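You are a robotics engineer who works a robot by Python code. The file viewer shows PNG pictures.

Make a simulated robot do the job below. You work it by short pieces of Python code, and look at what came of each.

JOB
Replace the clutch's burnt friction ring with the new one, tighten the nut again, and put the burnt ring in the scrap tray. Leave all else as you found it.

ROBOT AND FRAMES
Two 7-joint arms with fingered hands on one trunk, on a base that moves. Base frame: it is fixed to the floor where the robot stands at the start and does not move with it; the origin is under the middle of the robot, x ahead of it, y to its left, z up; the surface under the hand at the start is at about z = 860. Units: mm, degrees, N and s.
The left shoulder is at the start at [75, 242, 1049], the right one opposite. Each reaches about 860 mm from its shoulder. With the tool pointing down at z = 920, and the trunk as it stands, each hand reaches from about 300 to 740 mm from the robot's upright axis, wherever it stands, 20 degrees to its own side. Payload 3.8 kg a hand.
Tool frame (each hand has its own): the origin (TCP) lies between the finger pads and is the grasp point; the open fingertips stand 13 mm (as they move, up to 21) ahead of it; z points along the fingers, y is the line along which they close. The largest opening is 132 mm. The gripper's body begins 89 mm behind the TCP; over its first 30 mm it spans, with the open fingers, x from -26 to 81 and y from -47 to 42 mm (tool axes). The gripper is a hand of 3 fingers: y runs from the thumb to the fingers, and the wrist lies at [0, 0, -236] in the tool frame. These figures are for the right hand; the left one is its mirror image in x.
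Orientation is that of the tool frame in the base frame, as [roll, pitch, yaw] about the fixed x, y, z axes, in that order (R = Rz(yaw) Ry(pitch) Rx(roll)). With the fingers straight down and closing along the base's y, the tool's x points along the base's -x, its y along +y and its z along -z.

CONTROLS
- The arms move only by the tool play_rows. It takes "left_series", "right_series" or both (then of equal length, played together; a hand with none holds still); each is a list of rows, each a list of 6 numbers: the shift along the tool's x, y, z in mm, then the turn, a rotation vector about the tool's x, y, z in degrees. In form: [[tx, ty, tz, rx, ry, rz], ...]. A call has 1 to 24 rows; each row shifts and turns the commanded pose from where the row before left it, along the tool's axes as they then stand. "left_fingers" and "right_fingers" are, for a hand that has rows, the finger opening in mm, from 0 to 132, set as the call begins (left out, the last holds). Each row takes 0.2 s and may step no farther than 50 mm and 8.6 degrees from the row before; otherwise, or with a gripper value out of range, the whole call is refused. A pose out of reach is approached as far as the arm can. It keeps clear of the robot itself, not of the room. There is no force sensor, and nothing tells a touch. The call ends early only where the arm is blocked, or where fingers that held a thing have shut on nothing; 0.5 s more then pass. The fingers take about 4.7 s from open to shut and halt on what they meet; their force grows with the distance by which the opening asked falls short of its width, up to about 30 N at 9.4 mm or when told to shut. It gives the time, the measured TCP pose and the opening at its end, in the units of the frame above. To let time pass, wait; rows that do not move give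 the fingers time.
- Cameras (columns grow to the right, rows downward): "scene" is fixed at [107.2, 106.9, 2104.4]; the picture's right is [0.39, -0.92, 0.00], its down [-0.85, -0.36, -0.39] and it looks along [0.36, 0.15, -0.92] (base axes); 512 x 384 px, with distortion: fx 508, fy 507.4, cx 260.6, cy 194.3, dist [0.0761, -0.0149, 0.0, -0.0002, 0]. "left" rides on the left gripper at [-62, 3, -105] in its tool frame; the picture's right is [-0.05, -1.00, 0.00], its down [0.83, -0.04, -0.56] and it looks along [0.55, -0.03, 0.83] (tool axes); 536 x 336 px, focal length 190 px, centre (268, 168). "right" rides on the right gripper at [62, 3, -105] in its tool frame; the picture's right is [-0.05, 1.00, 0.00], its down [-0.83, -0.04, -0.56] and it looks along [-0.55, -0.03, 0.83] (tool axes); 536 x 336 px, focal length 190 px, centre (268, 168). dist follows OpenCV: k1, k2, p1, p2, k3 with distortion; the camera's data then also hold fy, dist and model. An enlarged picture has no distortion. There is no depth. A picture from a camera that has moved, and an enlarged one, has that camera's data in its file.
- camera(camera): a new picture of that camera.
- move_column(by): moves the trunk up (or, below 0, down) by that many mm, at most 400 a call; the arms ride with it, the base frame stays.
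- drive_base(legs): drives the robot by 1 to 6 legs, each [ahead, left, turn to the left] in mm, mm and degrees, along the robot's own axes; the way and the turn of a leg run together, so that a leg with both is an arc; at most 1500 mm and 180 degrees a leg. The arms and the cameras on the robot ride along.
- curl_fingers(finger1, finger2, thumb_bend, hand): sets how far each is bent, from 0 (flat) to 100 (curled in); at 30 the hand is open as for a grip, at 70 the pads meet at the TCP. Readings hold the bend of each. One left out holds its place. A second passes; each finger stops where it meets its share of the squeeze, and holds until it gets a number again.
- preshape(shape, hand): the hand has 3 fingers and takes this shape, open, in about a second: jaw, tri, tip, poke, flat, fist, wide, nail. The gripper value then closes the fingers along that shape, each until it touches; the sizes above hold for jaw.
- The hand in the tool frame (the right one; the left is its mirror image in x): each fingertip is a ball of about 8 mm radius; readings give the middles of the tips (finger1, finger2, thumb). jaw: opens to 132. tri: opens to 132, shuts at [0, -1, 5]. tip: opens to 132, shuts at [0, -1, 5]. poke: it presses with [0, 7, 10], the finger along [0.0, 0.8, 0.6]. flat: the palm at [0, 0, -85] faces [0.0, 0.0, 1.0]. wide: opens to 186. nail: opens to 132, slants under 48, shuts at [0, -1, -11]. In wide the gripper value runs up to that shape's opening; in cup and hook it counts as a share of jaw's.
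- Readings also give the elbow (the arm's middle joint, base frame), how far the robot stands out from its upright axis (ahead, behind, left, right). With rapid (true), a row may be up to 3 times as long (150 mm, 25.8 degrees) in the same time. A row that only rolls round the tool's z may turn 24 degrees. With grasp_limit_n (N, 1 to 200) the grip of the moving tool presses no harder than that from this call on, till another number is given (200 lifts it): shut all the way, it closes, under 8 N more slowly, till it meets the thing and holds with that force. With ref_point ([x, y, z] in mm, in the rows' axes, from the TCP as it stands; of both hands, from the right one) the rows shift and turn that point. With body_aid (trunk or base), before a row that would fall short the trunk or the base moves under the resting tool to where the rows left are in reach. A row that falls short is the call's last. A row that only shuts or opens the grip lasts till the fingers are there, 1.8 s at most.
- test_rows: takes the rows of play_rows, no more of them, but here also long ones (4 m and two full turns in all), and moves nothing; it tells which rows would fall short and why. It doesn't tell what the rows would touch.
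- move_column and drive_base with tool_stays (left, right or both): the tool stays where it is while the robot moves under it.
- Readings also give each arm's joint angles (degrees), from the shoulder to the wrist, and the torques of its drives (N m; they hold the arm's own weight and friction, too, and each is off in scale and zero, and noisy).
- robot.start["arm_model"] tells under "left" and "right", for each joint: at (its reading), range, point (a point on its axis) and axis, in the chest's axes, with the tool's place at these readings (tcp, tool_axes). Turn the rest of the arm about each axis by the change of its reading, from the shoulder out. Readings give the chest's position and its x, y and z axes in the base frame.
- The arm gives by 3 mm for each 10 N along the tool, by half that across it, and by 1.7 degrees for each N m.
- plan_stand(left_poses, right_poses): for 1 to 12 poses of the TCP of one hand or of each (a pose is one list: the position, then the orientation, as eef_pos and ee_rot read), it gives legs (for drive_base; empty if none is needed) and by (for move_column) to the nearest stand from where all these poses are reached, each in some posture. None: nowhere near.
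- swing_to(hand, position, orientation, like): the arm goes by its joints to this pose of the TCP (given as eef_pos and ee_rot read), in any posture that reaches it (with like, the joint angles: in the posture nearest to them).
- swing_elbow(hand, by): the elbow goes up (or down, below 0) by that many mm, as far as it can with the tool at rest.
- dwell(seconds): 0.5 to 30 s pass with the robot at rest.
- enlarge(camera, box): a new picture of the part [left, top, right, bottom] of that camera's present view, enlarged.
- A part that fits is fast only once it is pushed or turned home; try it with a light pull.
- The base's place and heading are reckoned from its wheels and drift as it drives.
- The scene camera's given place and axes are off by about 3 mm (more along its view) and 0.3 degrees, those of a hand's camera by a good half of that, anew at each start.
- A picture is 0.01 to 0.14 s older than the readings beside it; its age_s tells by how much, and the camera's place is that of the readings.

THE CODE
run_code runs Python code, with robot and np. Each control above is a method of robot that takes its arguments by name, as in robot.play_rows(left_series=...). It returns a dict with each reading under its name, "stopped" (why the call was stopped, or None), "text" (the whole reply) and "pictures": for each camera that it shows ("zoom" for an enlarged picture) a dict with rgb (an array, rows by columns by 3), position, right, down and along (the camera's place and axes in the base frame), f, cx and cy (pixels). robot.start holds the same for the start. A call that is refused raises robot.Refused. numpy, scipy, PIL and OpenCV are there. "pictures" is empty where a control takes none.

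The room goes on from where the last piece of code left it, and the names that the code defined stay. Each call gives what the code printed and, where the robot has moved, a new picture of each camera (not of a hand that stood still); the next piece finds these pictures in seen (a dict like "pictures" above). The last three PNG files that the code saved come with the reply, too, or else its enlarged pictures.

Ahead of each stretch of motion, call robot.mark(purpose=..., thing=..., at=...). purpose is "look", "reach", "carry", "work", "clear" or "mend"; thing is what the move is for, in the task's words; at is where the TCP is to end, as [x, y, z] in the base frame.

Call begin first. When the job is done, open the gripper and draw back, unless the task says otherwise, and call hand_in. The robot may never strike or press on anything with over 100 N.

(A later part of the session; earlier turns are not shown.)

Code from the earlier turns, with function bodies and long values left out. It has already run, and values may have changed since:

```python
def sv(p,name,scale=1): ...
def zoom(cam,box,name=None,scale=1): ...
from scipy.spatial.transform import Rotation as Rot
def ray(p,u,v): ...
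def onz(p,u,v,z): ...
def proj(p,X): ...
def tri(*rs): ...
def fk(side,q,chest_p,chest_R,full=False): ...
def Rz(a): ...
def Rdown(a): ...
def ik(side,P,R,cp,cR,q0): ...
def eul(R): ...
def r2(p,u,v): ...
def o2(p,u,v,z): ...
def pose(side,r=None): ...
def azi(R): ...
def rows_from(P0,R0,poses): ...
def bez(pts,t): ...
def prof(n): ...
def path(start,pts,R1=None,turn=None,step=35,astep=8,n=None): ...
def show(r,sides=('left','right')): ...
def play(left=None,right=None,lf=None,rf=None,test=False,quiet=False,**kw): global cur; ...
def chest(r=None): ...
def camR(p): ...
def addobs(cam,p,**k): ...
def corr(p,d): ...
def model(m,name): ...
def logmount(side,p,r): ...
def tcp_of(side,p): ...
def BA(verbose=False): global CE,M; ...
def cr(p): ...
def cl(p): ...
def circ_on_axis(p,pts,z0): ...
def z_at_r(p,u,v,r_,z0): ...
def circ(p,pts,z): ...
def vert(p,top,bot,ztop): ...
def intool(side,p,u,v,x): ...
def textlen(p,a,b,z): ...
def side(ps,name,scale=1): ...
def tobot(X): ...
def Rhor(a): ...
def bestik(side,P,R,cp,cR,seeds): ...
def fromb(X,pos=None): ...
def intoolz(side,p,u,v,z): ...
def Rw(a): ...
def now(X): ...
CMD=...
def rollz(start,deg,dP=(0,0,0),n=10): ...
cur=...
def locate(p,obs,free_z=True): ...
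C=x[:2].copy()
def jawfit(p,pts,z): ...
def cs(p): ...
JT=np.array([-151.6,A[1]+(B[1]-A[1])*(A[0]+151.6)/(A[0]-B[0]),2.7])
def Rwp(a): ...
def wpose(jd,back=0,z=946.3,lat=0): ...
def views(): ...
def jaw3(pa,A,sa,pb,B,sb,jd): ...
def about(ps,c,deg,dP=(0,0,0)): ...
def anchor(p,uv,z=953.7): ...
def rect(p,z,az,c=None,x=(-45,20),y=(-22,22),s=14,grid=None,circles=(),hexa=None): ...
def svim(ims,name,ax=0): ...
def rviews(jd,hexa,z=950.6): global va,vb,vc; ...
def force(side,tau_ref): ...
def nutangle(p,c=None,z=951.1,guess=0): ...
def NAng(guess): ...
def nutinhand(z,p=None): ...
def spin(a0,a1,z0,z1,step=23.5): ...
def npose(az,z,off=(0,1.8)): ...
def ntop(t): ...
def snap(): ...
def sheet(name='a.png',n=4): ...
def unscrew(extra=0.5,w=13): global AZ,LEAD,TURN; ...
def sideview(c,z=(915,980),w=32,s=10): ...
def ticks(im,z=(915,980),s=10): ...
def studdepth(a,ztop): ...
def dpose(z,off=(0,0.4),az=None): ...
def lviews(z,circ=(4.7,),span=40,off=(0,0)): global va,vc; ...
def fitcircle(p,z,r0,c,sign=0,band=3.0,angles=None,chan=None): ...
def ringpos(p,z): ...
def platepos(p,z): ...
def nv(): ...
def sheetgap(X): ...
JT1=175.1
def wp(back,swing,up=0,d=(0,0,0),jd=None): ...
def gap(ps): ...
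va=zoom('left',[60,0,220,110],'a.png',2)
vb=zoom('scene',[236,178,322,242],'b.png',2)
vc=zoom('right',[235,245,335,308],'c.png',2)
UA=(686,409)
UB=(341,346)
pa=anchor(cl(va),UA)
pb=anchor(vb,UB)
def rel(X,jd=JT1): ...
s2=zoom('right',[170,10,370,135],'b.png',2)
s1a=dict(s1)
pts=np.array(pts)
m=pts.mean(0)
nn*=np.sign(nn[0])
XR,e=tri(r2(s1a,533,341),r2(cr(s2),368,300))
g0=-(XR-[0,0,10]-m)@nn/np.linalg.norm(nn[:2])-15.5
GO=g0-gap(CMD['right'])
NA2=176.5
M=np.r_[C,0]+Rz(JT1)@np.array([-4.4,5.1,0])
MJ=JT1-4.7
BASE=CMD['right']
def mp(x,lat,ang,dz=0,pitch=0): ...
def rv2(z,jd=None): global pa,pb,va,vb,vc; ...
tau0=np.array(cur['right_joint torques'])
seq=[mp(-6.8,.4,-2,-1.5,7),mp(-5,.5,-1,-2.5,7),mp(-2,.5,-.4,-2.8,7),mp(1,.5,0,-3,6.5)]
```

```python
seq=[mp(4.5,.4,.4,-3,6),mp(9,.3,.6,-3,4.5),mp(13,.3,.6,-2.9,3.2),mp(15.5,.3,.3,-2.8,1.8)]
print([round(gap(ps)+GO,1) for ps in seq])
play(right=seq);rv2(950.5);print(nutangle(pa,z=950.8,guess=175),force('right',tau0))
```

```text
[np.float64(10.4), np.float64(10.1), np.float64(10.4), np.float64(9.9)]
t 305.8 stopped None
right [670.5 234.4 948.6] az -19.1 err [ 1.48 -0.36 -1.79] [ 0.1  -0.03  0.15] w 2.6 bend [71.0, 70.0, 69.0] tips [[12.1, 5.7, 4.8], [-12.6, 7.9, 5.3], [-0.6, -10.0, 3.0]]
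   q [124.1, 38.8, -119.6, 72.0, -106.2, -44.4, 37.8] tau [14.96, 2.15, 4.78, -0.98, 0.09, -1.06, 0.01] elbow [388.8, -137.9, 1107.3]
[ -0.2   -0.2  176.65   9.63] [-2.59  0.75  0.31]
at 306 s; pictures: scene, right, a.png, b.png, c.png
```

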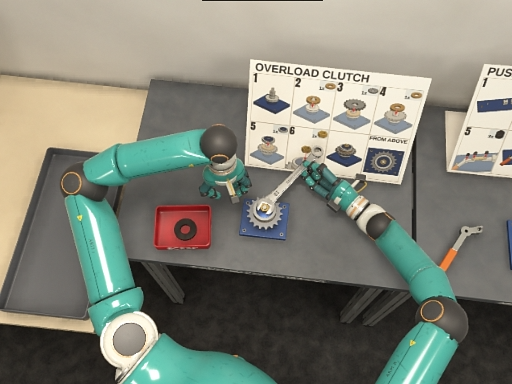

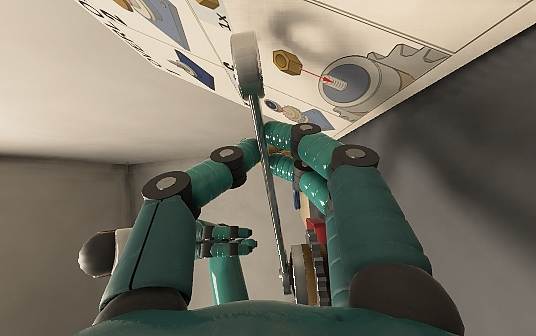

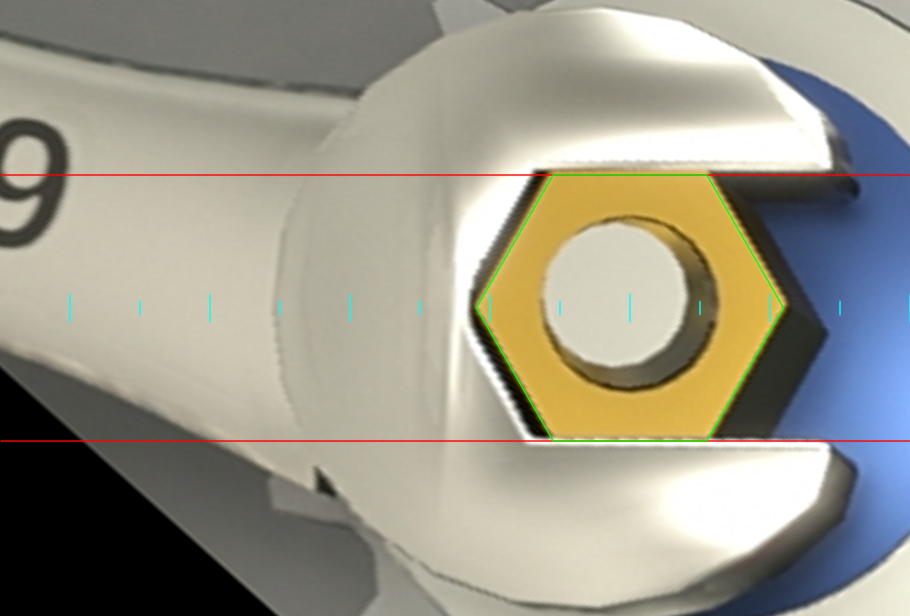

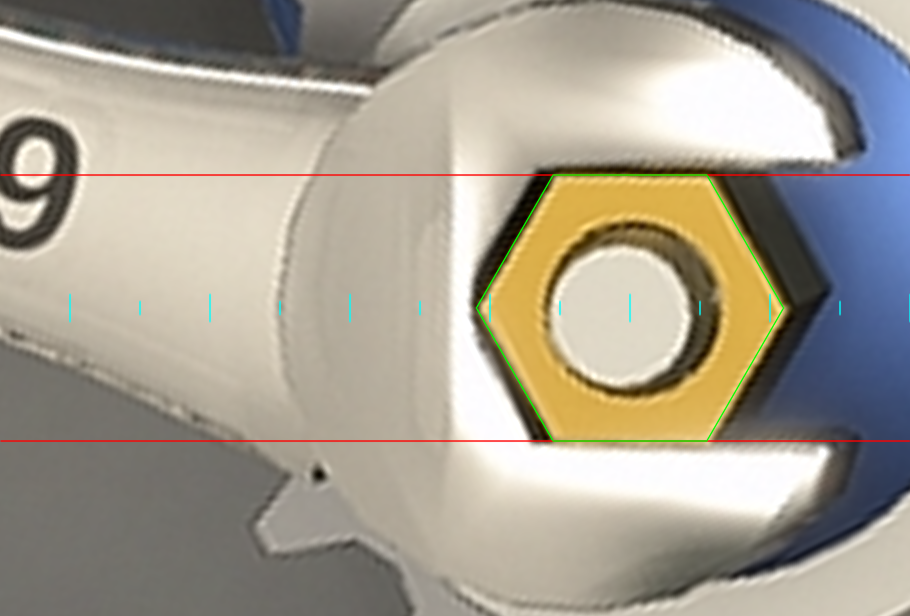

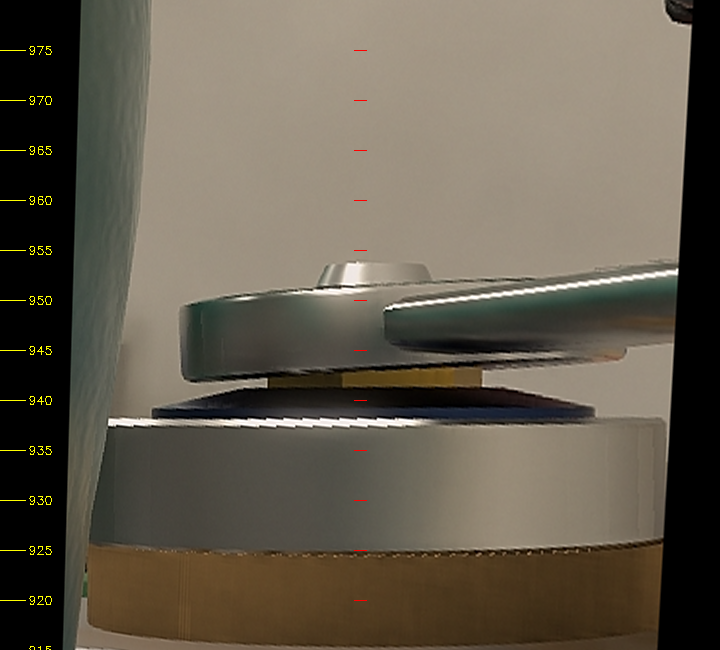

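```python
def tp(deg,back=0,up=0):
    s=min(1,abs(deg)/15);return about(mp(15.5+.5*s-back,.3,.3,-2.8+up,1.8-1.8*s),C,deg)
TH=0
def tturn(to,step=3):
    global TH
    n=int(np.ceil(abs(to-TH)/step))+1
    play(right=[tp(TH+(to-TH)*s) for s in prof(n)]);TH=to
    rv2(950.5,NA2+to+2);na=nutangle(pa,z=950.6,guess=NA2+to+2);print('nut',na,'lag',na[2]-NA2-to,'force',force('right',tau0))
    svim([rect(pa,950.5,na[2],grid=[-9.5,9.5],hexa=na[2])],'a.png')
    g=zoom('scene',[280,140,380,215]);g=dict(g);g['position']=pb['position'];P,R=pose('right')
    svim([rect(g,P[2]+3,azi(R),c=P,x=(-50,80),y=(-30,30),s=7,grid=[0])],'b.png')
tau0=np.array(cur['right_joint torques'])
robot.mark(purpose="work",thing="nut",at=[float(v) for v in tp(-45)[0]])
tturn(-22)
```

```text
t 308.0 stopped None
right [639.3 182.9 944.9] az -41.1 err [ 0.08 -1.54 -0.37] [0.05 0.05 0.2 ] w 2.3 bend [71.0, 70.0, 69.0] tips [[12.1, 5.7, 4.8], [-12.6, 7.9, 5.3], [0.2, -10.8, 3.9]]
   q [121.9, 52.5, -112.8, 103.2, -55.6, -39.1, -18.7] tau [12.9, 3.21, 5.65, -0.86, -0.16, -0.92, 0.12] elbow [362.1, -210.6, 1117.7]
nut [  0.16  -0.47 156.1    9.64] lag 1.6025978958161318 force [-0.75 -0.28 -2.48]
at 308 s; pictures: scene, right, c.png, a.png, b.png
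```

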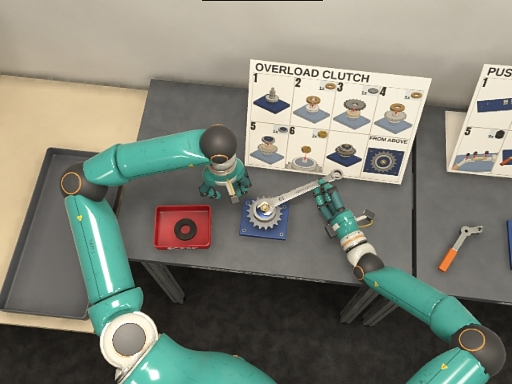

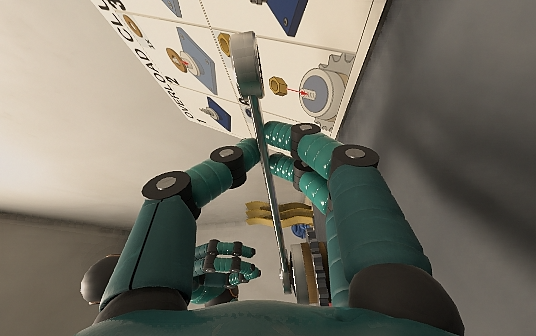

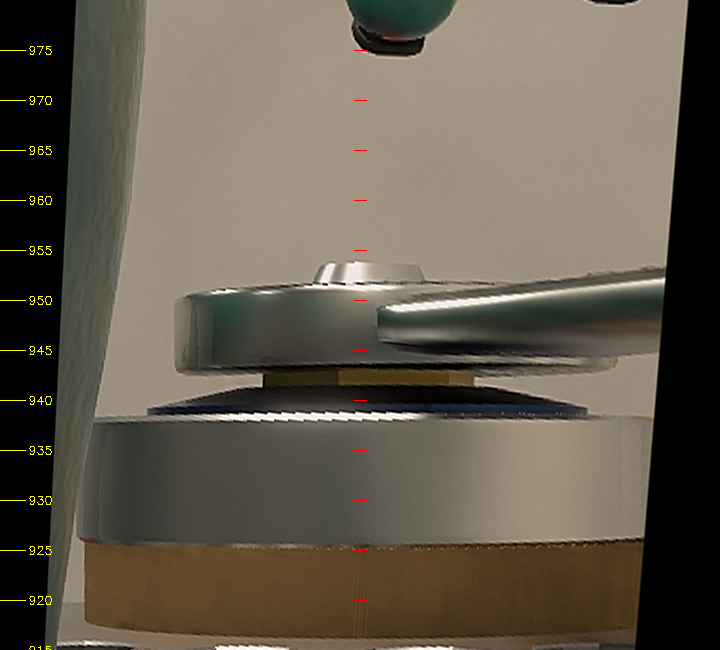

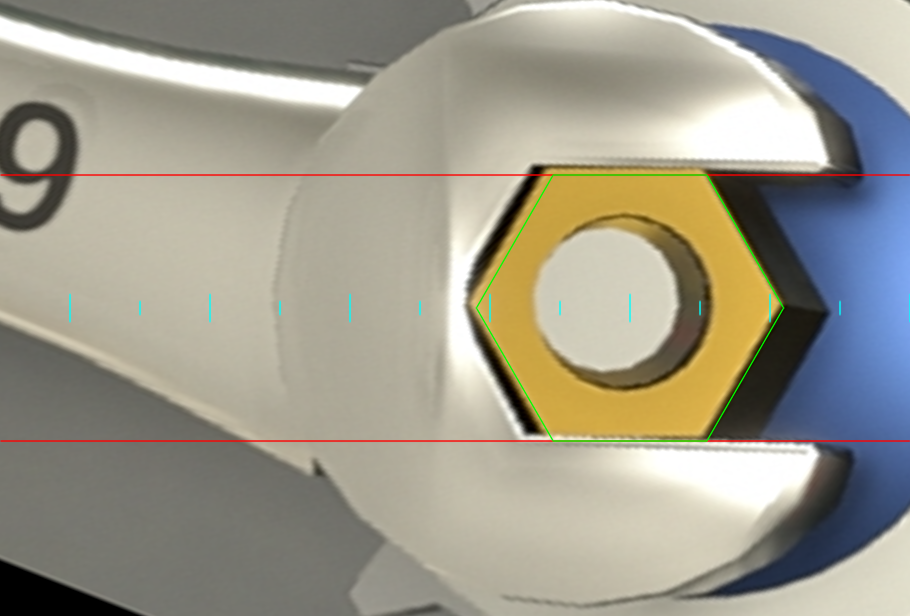

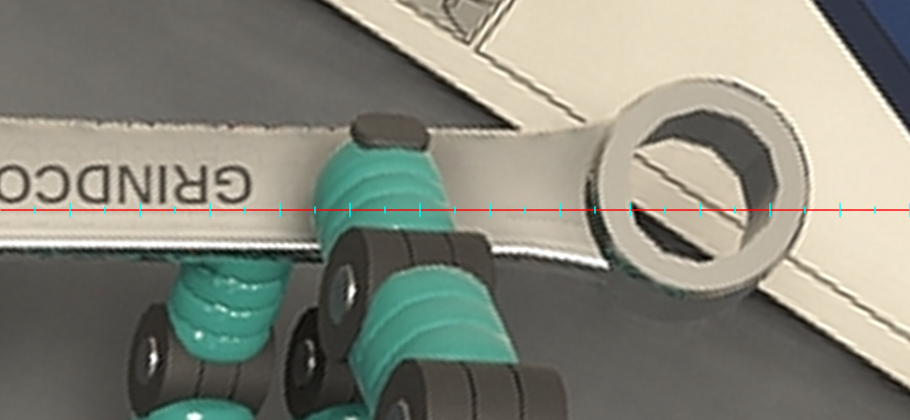

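```python
tturn(-36,2.5)
```

```text
t 309.8 stopped None
right [612.9 158.8 945.3] az -54.9 err [ 1.49 -0.86  0.03] [0.14 0.1  0.4 ] w 2.3 bend [71.0, 70.0, 69.0] tips [[12.1, 5.7, 4.8], [-12.6, 7.9, 5.3], [0.2, -10.8, 3.9]]
   q [124.6, 52.5, -115.8, 116.8, -32.1, -57.8, -38.9] tau [11.37, 4.02, 4.1, -1.15, -0.15, -1.0, -0.07] elbow [363.2, -207.9, 1125.5]
nut [  0.11  -0.44 143.37   9.63] lag 2.866601255018338 force [ 0.73  0.31 -5.87]
at 310 s; pictures: scene, right, c.png, a.png, b.png
```

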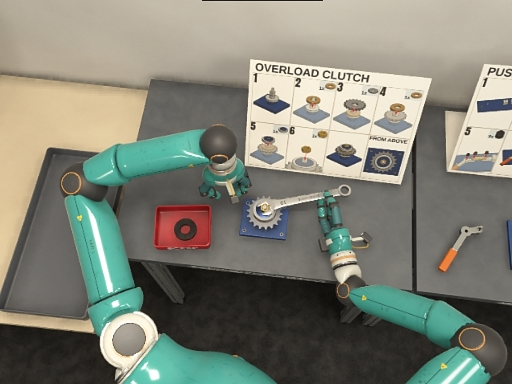

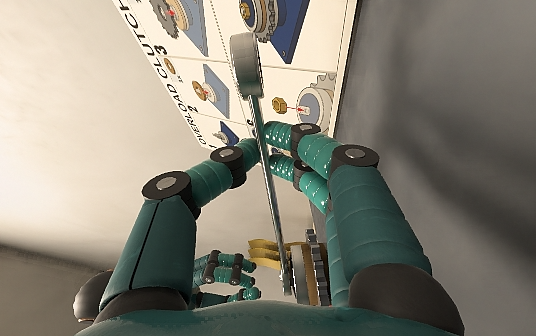

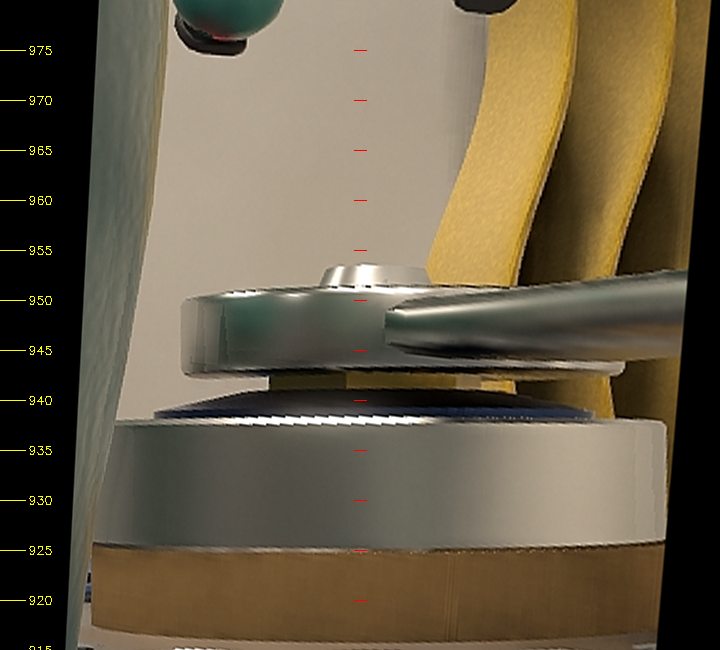

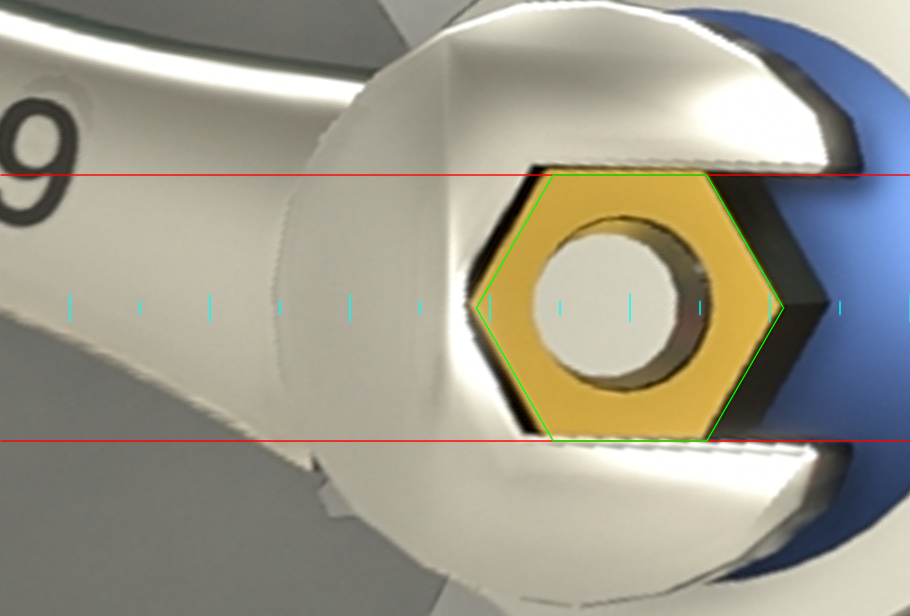

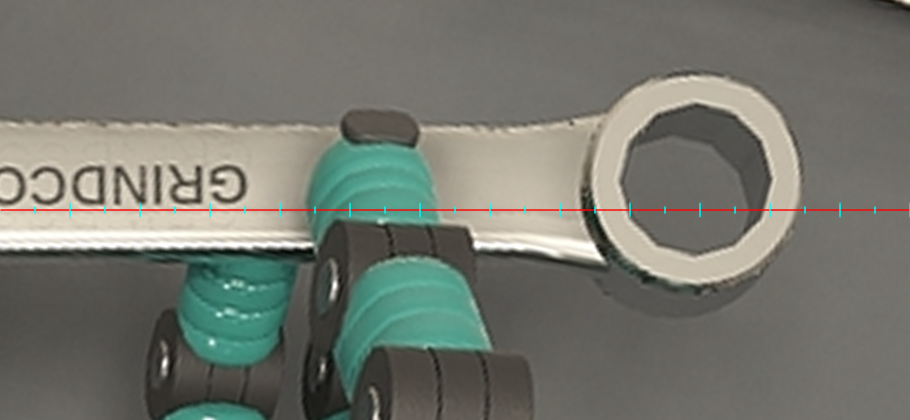

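```python
tturn(-43,1.8)
```

```text
t 311.1 stopped None
right [596.4 150.4 944.5] az -62.2 err [ 0.94  0.4  -0.77] [-0.43  0.11  0.13] w 2.4 bend [71.0, 70.0, 69.0] tips [[12.1, 5.7, 4.8], [-12.6, 7.9, 5.3], [-0.1, -10.0, 3.2]]
   q [124.7, 50.9, -115.3, 122.4, -24.0, -69.1, -45.5] tau [11.91, 3.49, 3.83, 0.15, -0.37, -0.89, 0.03] elbow [362.3, -202.5, 1123.5]
nut [  0.04  -0.48 136.6    9.63] lag 3.104528422137264 force [-0.18  0.01 -8.18]
at 311 s; pictures: scene, right, c.png, a.png, b.png
```

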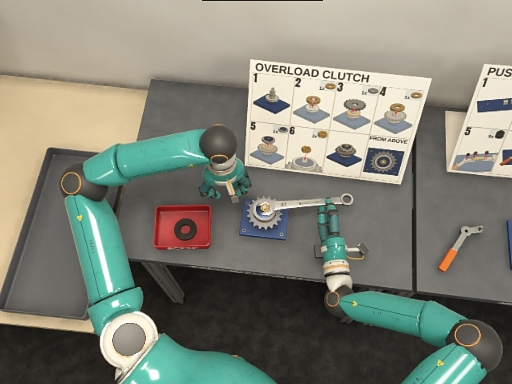

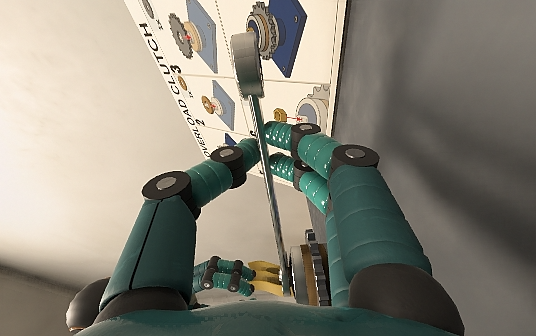

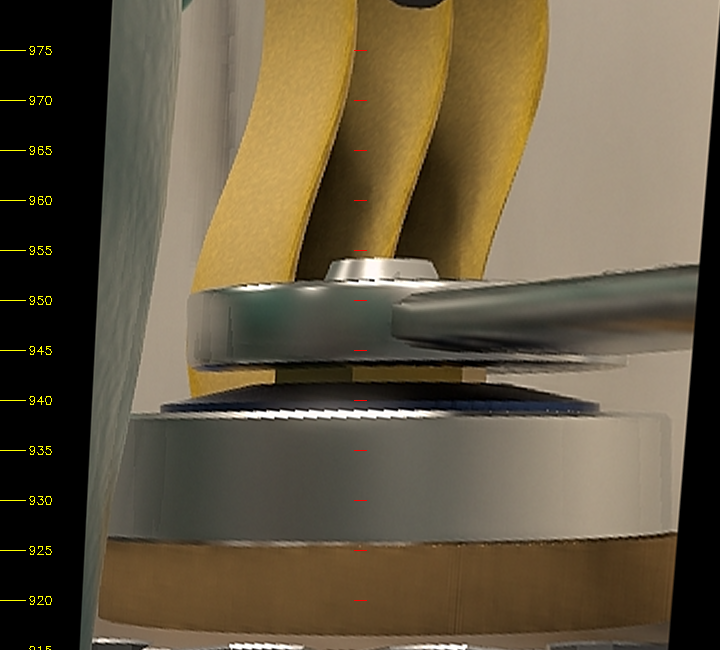

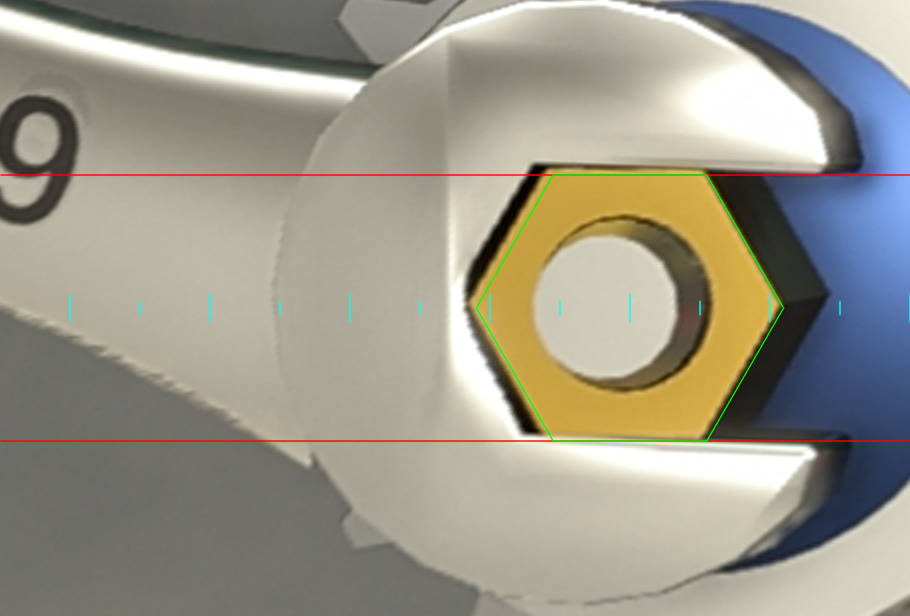

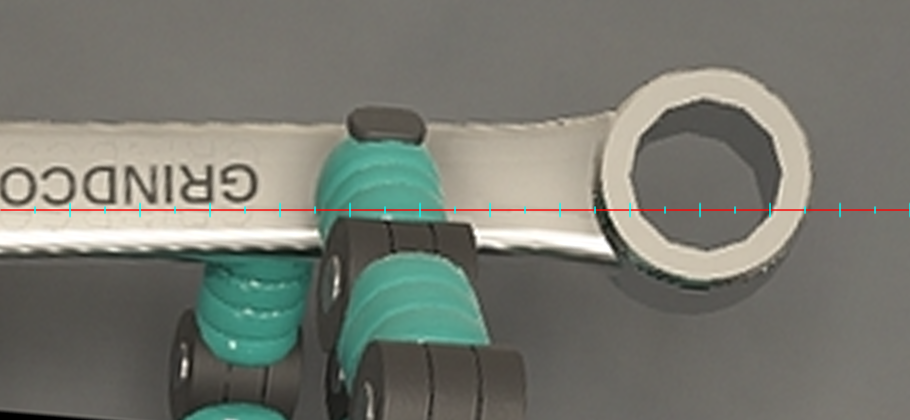

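```python
tturn(-47.5,1.5)
```

```text
t 312.4 stopped None
right [584.3 144.8 944.1] az -66.6 err [-0.32 -0.04 -1.17] [-0.18  0.35  0.24] w 2.4 bend [71.0, 70.0, 69.0] tips [[12.1, 5.7, 4.8], [-12.6, 7.9, 5.3], [-0.1, -10.0, 3.2]]
   q [124.1, 49.4, -114.1, 125.3, -19.7, -76.6, -48.4] tau [12.05, 4.39, 4.61, -0.04, -0.42, -0.86, 0.0] elbow [370.3, -191.5, 1121.7]
nut [  0.01  -0.5  132.18   9.62] lag 3.182741893750915 force [-0.12 -0.42 -5.6 ]
at 312 s; pictures: scene, right, c.png, a.png, b.png
```

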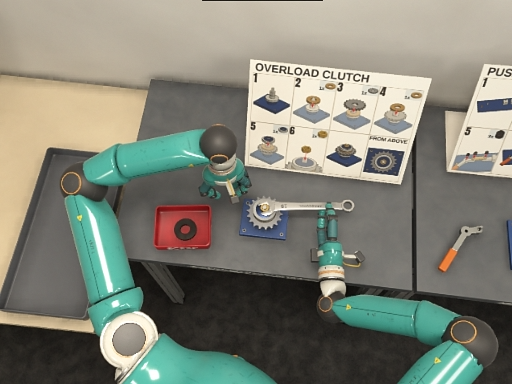

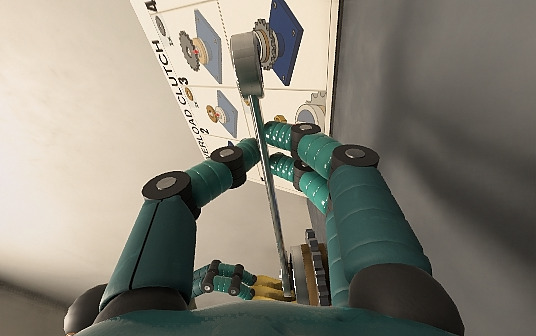

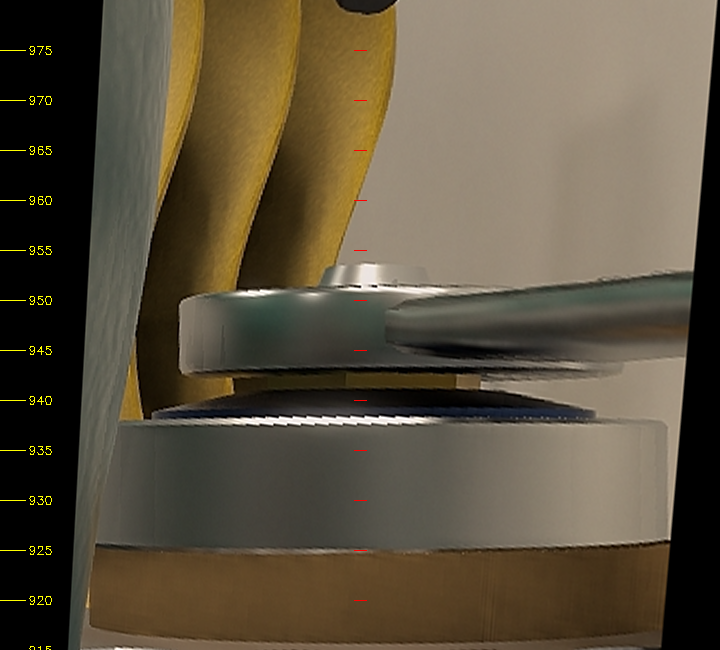

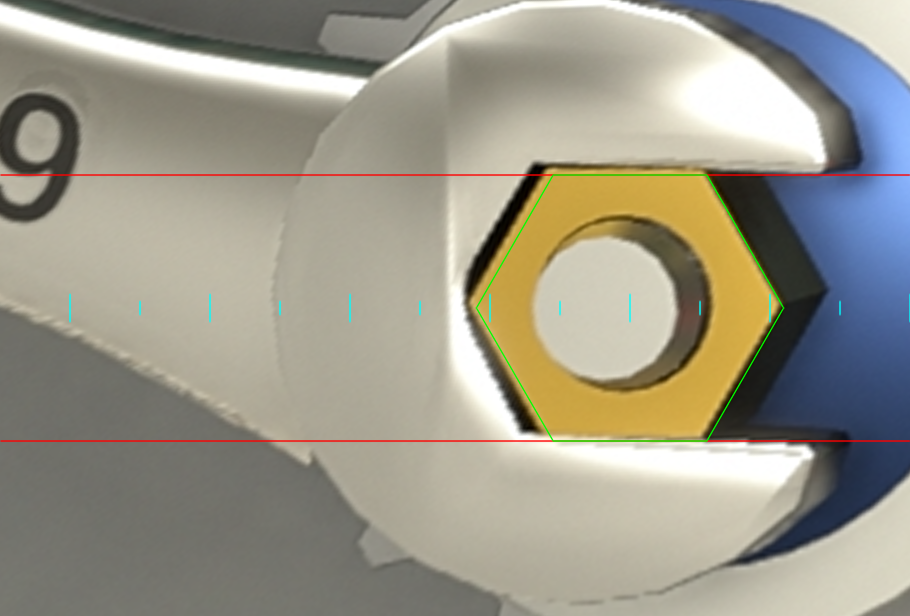

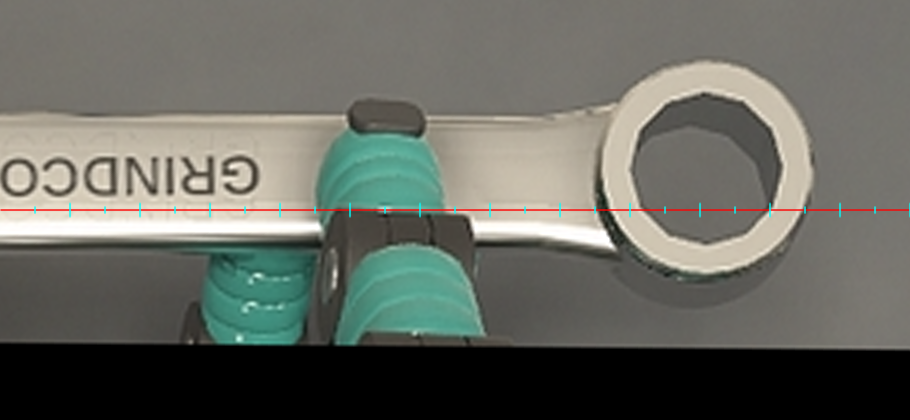

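```python
t=play(right=[tp(-50),tp(-53),tp(-56)],test=True)
if 'every row is in reach' in t['text']: tturn(-56,1.8)
```

```text
every row is in reach
right fingertips at the last pose, as now bent (base frame): [[571.0, 127.0, 938.0], [565.0, 150.0, 938.0], [567.0, 137.0, 955.0]]
t 313.8 stopped None
right [564.6 137.2 945.4] az -75.0 err [ 1.39 -0.28  0.13] [-0.15  0.06  0.31] w 2.4 bend [71.0, 70.0, 69.0] tips [[12.1, 5.7, 4.8], [-12.6, 7.9, 5.3], [-0.1, -10.0, 3.2]]
   q [123.6, 44.8, -112.3, 129.1, -12.8, -91.3, -51.8] tau [11.33, 4.6, 3.38, 0.1, -0.49, -1.15, 0.06] elbow [380.1, -168.5, 1112.2]
nut [  0.01  -0.65 123.89   9.61] lag 3.3905960580917736 force [ 1.31 -0.32 -6.54]
at 314 s; pictures: scene, right, c.png, a.png, b.png
```

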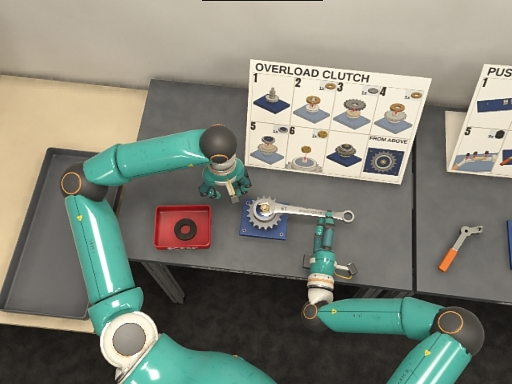

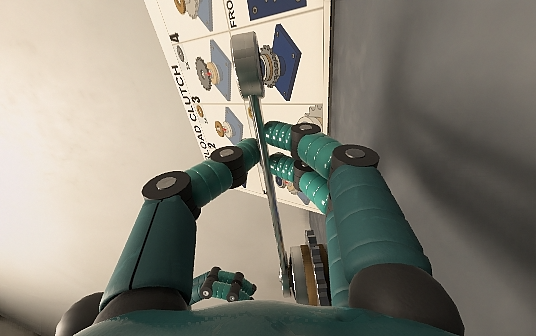

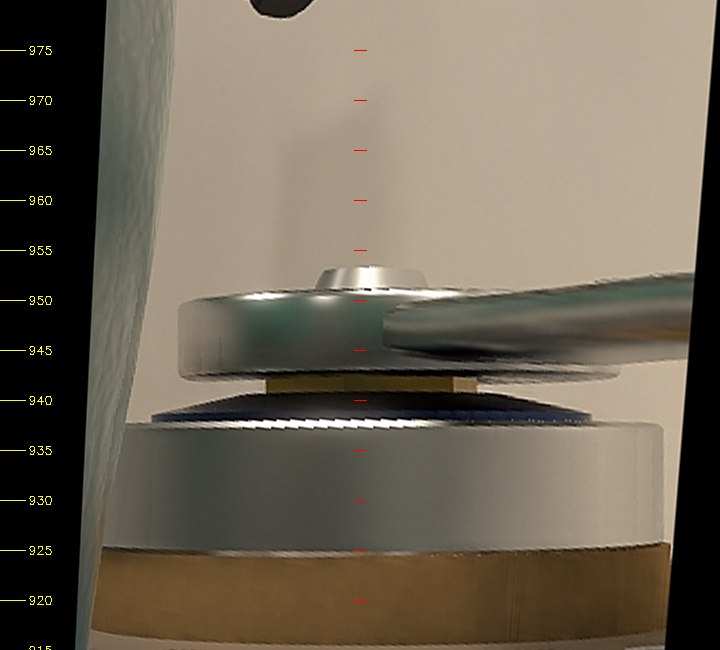

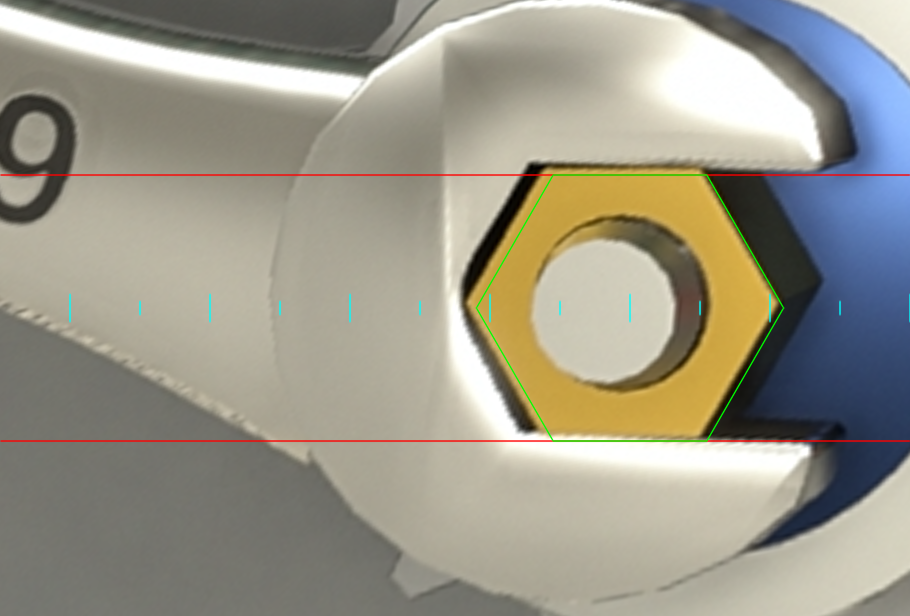

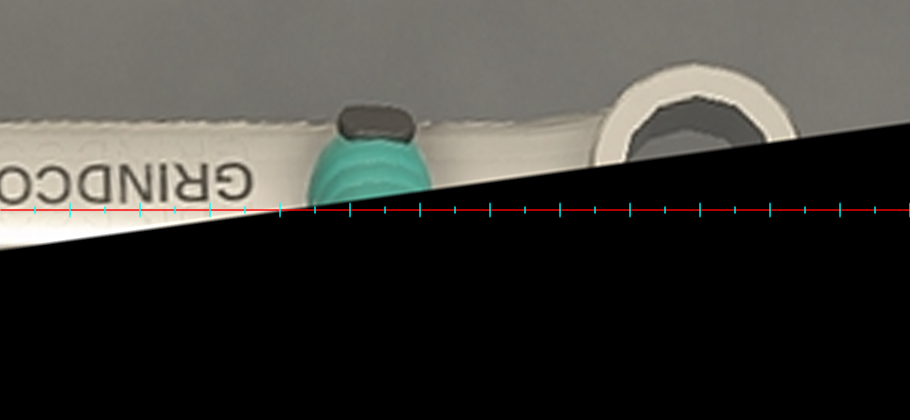

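```python
HO=(np.array([605.,66.,955.]),Rwp(132))
off=[tp(-53.6),tp(-53.1,3),tp(-53,10),tp(-53,19,.5),tp(-53,29,2)]
u=Rz(123.9)[:,0]
rp=off+path(off[-1],[off[-1][0]-25*u+[0,0,5],HO[0]],HO[1],step=18,astep=6)
for ps in rp: print((ps[0]+ps[1]@JT-np.r_[C,0]).round(1),end=' ')
robot.mark(purpose="clear",thing="wrench, off the nut",at=[605,66,955])
play(right=rp)
rv2(950.4,123.9);print(nutangle(pa,z=950.4,guess=124))
t1=zoom('scene',[280,170,400,260],'b.png',2)
```

```text
[  2.8   0.2 946.5] [  4.4  -2.3 946.5] [  8.3  -8.1 946.5] [ 13.3 -15.6 947. ] [ 18.8 -23.9 948.5] [ 16.2 -29.  949.3] [  9.4 -42.5 951.2] [  0.9 -60.  953.1] [ -8.1 -79.3 954.7] [-16.  -96.9 955.8] [ -19.2 -104.4  956.2] t 316.5 stopped None
right [603.8  65.9 954.3] az -47.8 err [-1.2 -0.1 -0.7] [0.34 0.18 0.19] w 2.4 bend [71.0, 70.0, 69.0] tips [[12.1, 5.7, 4.8], [-12.6, 7.9, 5.3], [-0.1, -10.0, 3.2]]
   q [123.0, 71.6, -118.1, 117.6, -59.2, -41.6, -20.2] tau [10.97, 2.36, 5.56, -0.7, -0.33, -0.96, 0.12] elbow [298.4, -294.7, 1132.9]
[  0.19  -0.25 124.52   9.64]
at 316 s; pictures: scene, right, a.png, c.png, b.png
```

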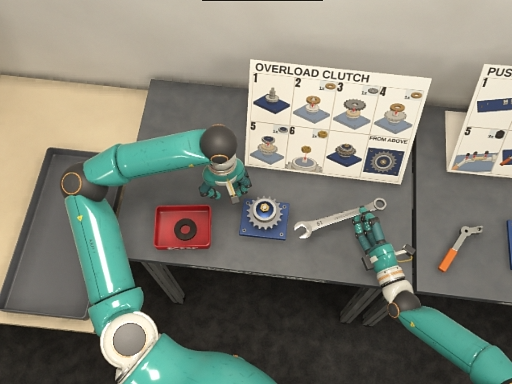

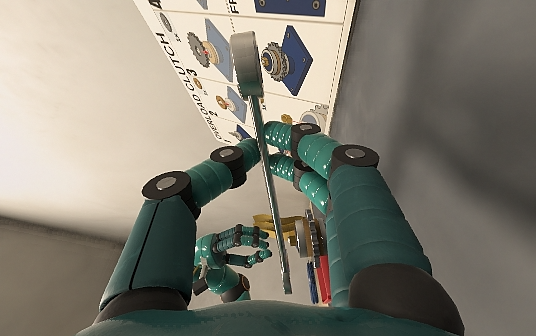

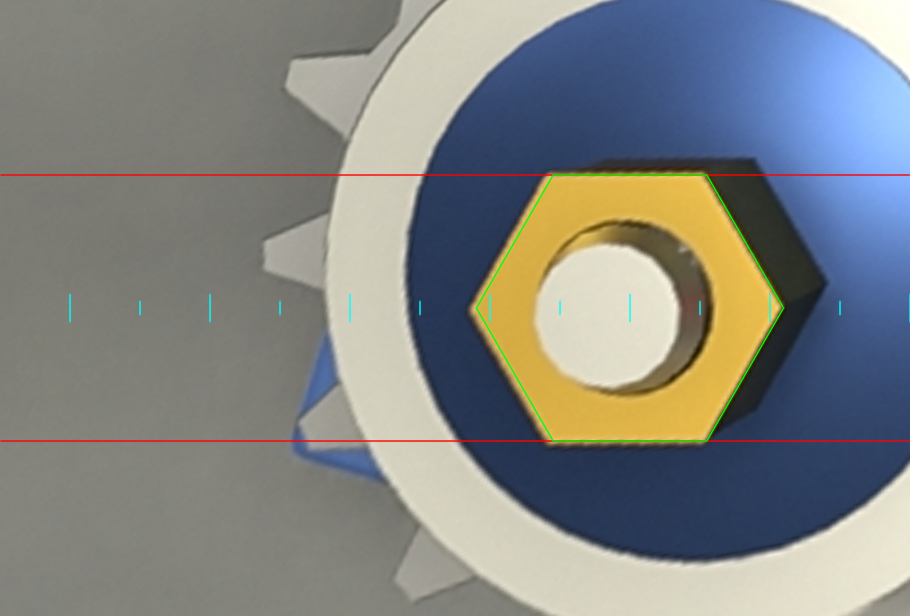

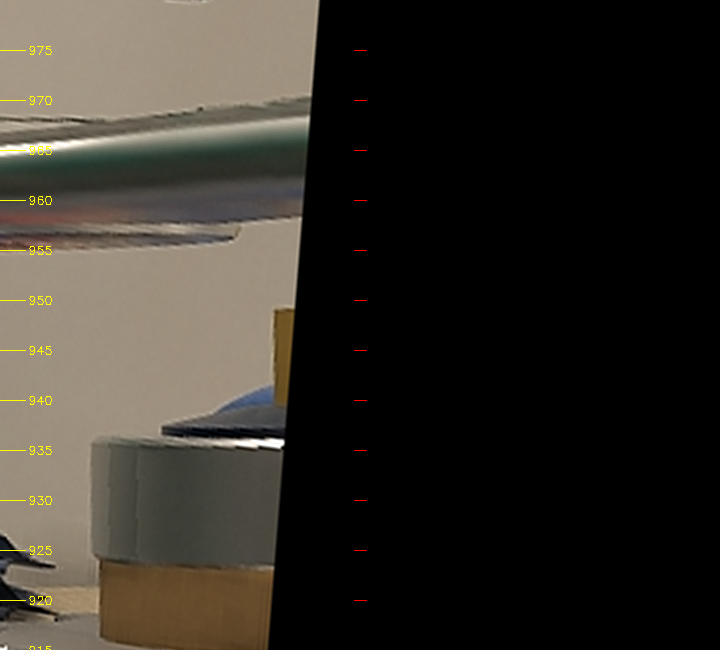

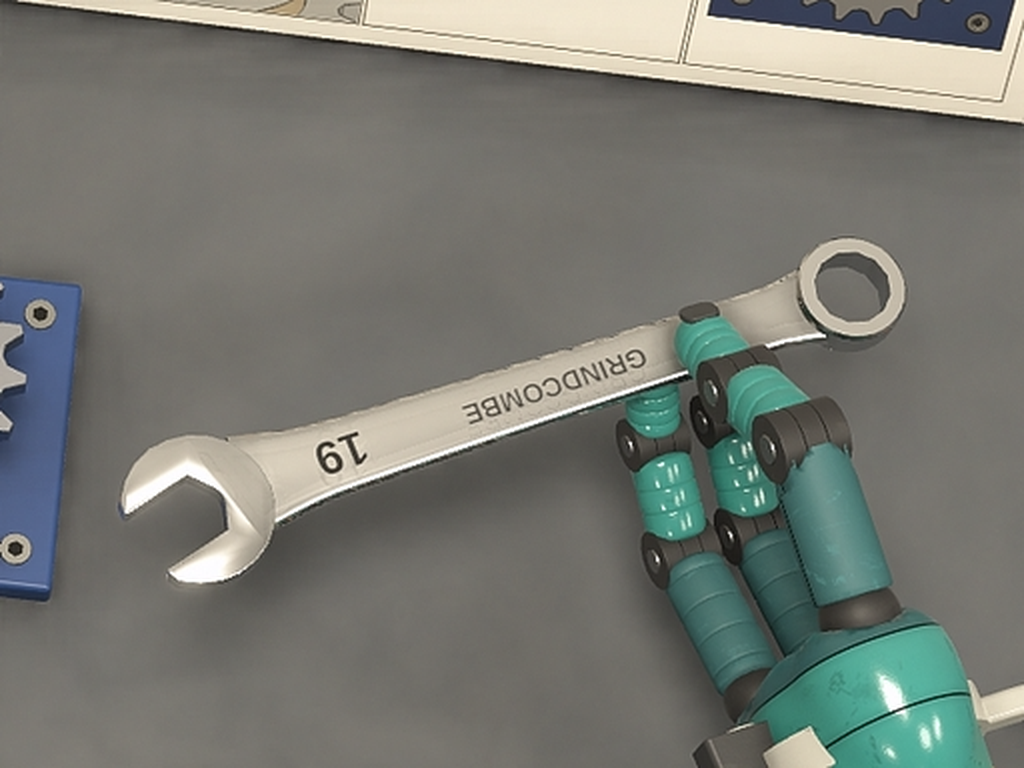

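```python
t1a=dict(t1);t1a['position']=pb['position']
Js=o2(t1a,180,514,959);Rc=o2(t1a,852,282,961);print(Js,Rc,np.linalg.norm(Js-Rc))
dW=(Js-Rc)/np.linalg.norm(Js-Rc);aW=np.degrees(np.arctan2(dW[1],dW[0]));G=Js-99*dW;print(aW,G,proj(t1a,G)*2)
print('text ends',(o2(t1a,468,415,957.5)-Js)@dW,(o2(t1a,645,356,957.5)-Js)@dW)
PR,RR=pose('right');print(RR.T@(G-PR))
RL=Rdown(aW)@Rot.from_euler('x',-2.5,degrees=True).as_matrix()
PL=np.r_[G[:2],985]
lp=path(CMD['left'],[np.array([530,240,1030.]),PL+[0,0,25],PL],RL,step=40)
play(left=lp+[(np.r_[G[:2],950],RL)],test=True)
RH=Rdown(176.7)@Rot.from_euler('x',-2.5,degrees=True).as_matrix()
play(left=[lp[len(lp)//2],lp[-1],(np.array([540,300,1000.]),Rdown(160)),(np.array([590,490,990.]),RH),(np.array([684,499,900.]),RH),(np.array([684,499,858.]),RH)],test=True)
sv(robot.start['pictures']['scene'],'a.png',2)
```

```text
[500.67 182.26 959.  ] [639.65  31.12 961.  ] 205.33177481233054
132.6000063660832 [567.68 109.39 959.96] [[507.67 400.81]]
text ends -87.52460943029358 -141.7493978610568
[-56.76   0.18   2.45]
every row is in reach
left fingertips at the last pose, as now bent (base frame): [[594.0, 115.0, 944.0], [578.0, 132.0, 944.0], [551.0, 92.0, 943.0]]
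every row is in reach
left fingertips at the last pose, as now bent (base frame): [[698.0, 520.0, 852.0], [674.0, 521.0, 852.0], [684.0, 474.0, 851.0]]
at 316 s; pictures: scene, a.png
```

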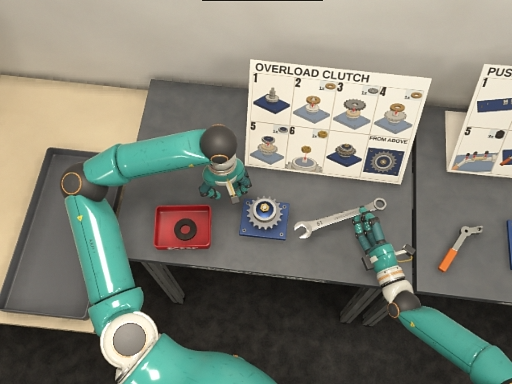

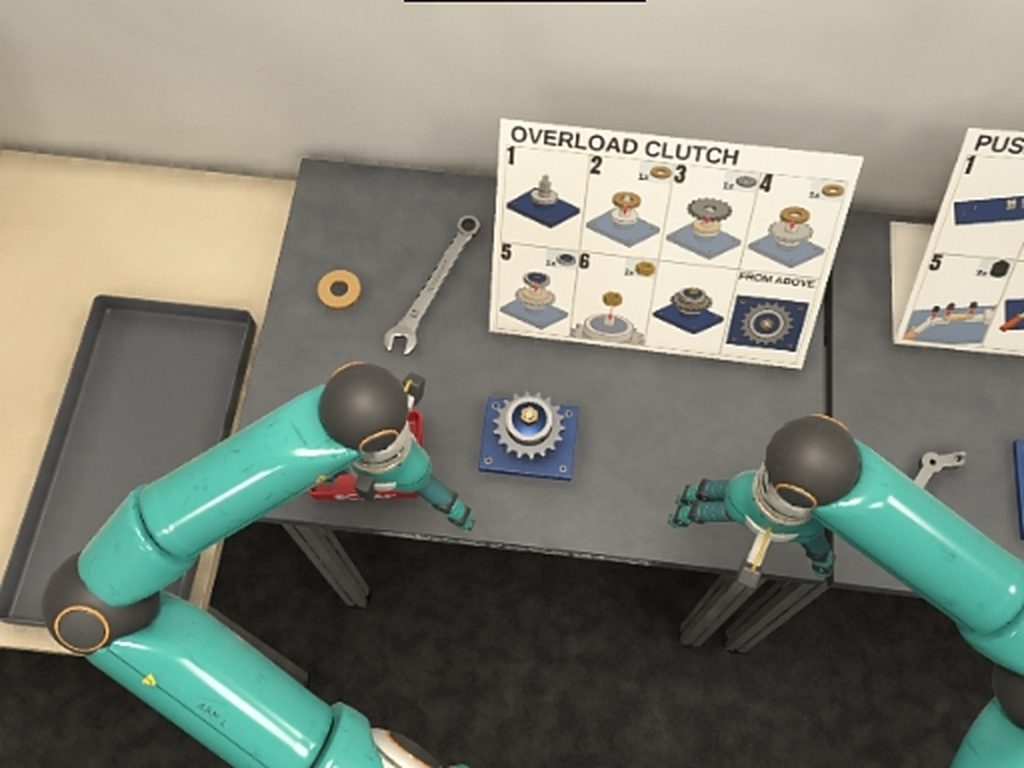

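```python
G=Rc+101.5*dW
PL=np.r_[G[:2]+[0,1.0],982]
robot.mark(purpose="reach",thing="wrench",at=[float(G[0]),float(G[1]),949])
cur=robot.preshape(shape='nail',hand='left')
lp=path(CMD['left'],[np.array([525,240,1030.]),PL+[-8,10,28],PL],RL,step=30)
play(left=lp,lf=32)
h1=zoom('left',[188,70,348,170],'a.png',2);h2=zoom('right',[170,150,370,275],'b.png',2)
```

```text
t 320.7 stopped None
left [572.7 105.5 981.9] az 132.7 err [ 1.75 -1.33 -0.1 ] [0.07 0.07 0.1 ] w 32.7 bend [65.0, 65.0, 49.0] tips [[-12.1, 23.6, -11.2], [11.7, 23.7, -11.5], [-0.3, -25.8, -11.5]]
   q [134.3, 32.9, -80.2, 64.4, -75.2, 97.6, -70.3] tau [13.01, 8.13, 5.41, -1.29, -0.08, -0.03, -0.05] elbow [423.0, 357.3, 1174.5]
at 321 s; pictures: scene, left, a.png, b.png
```

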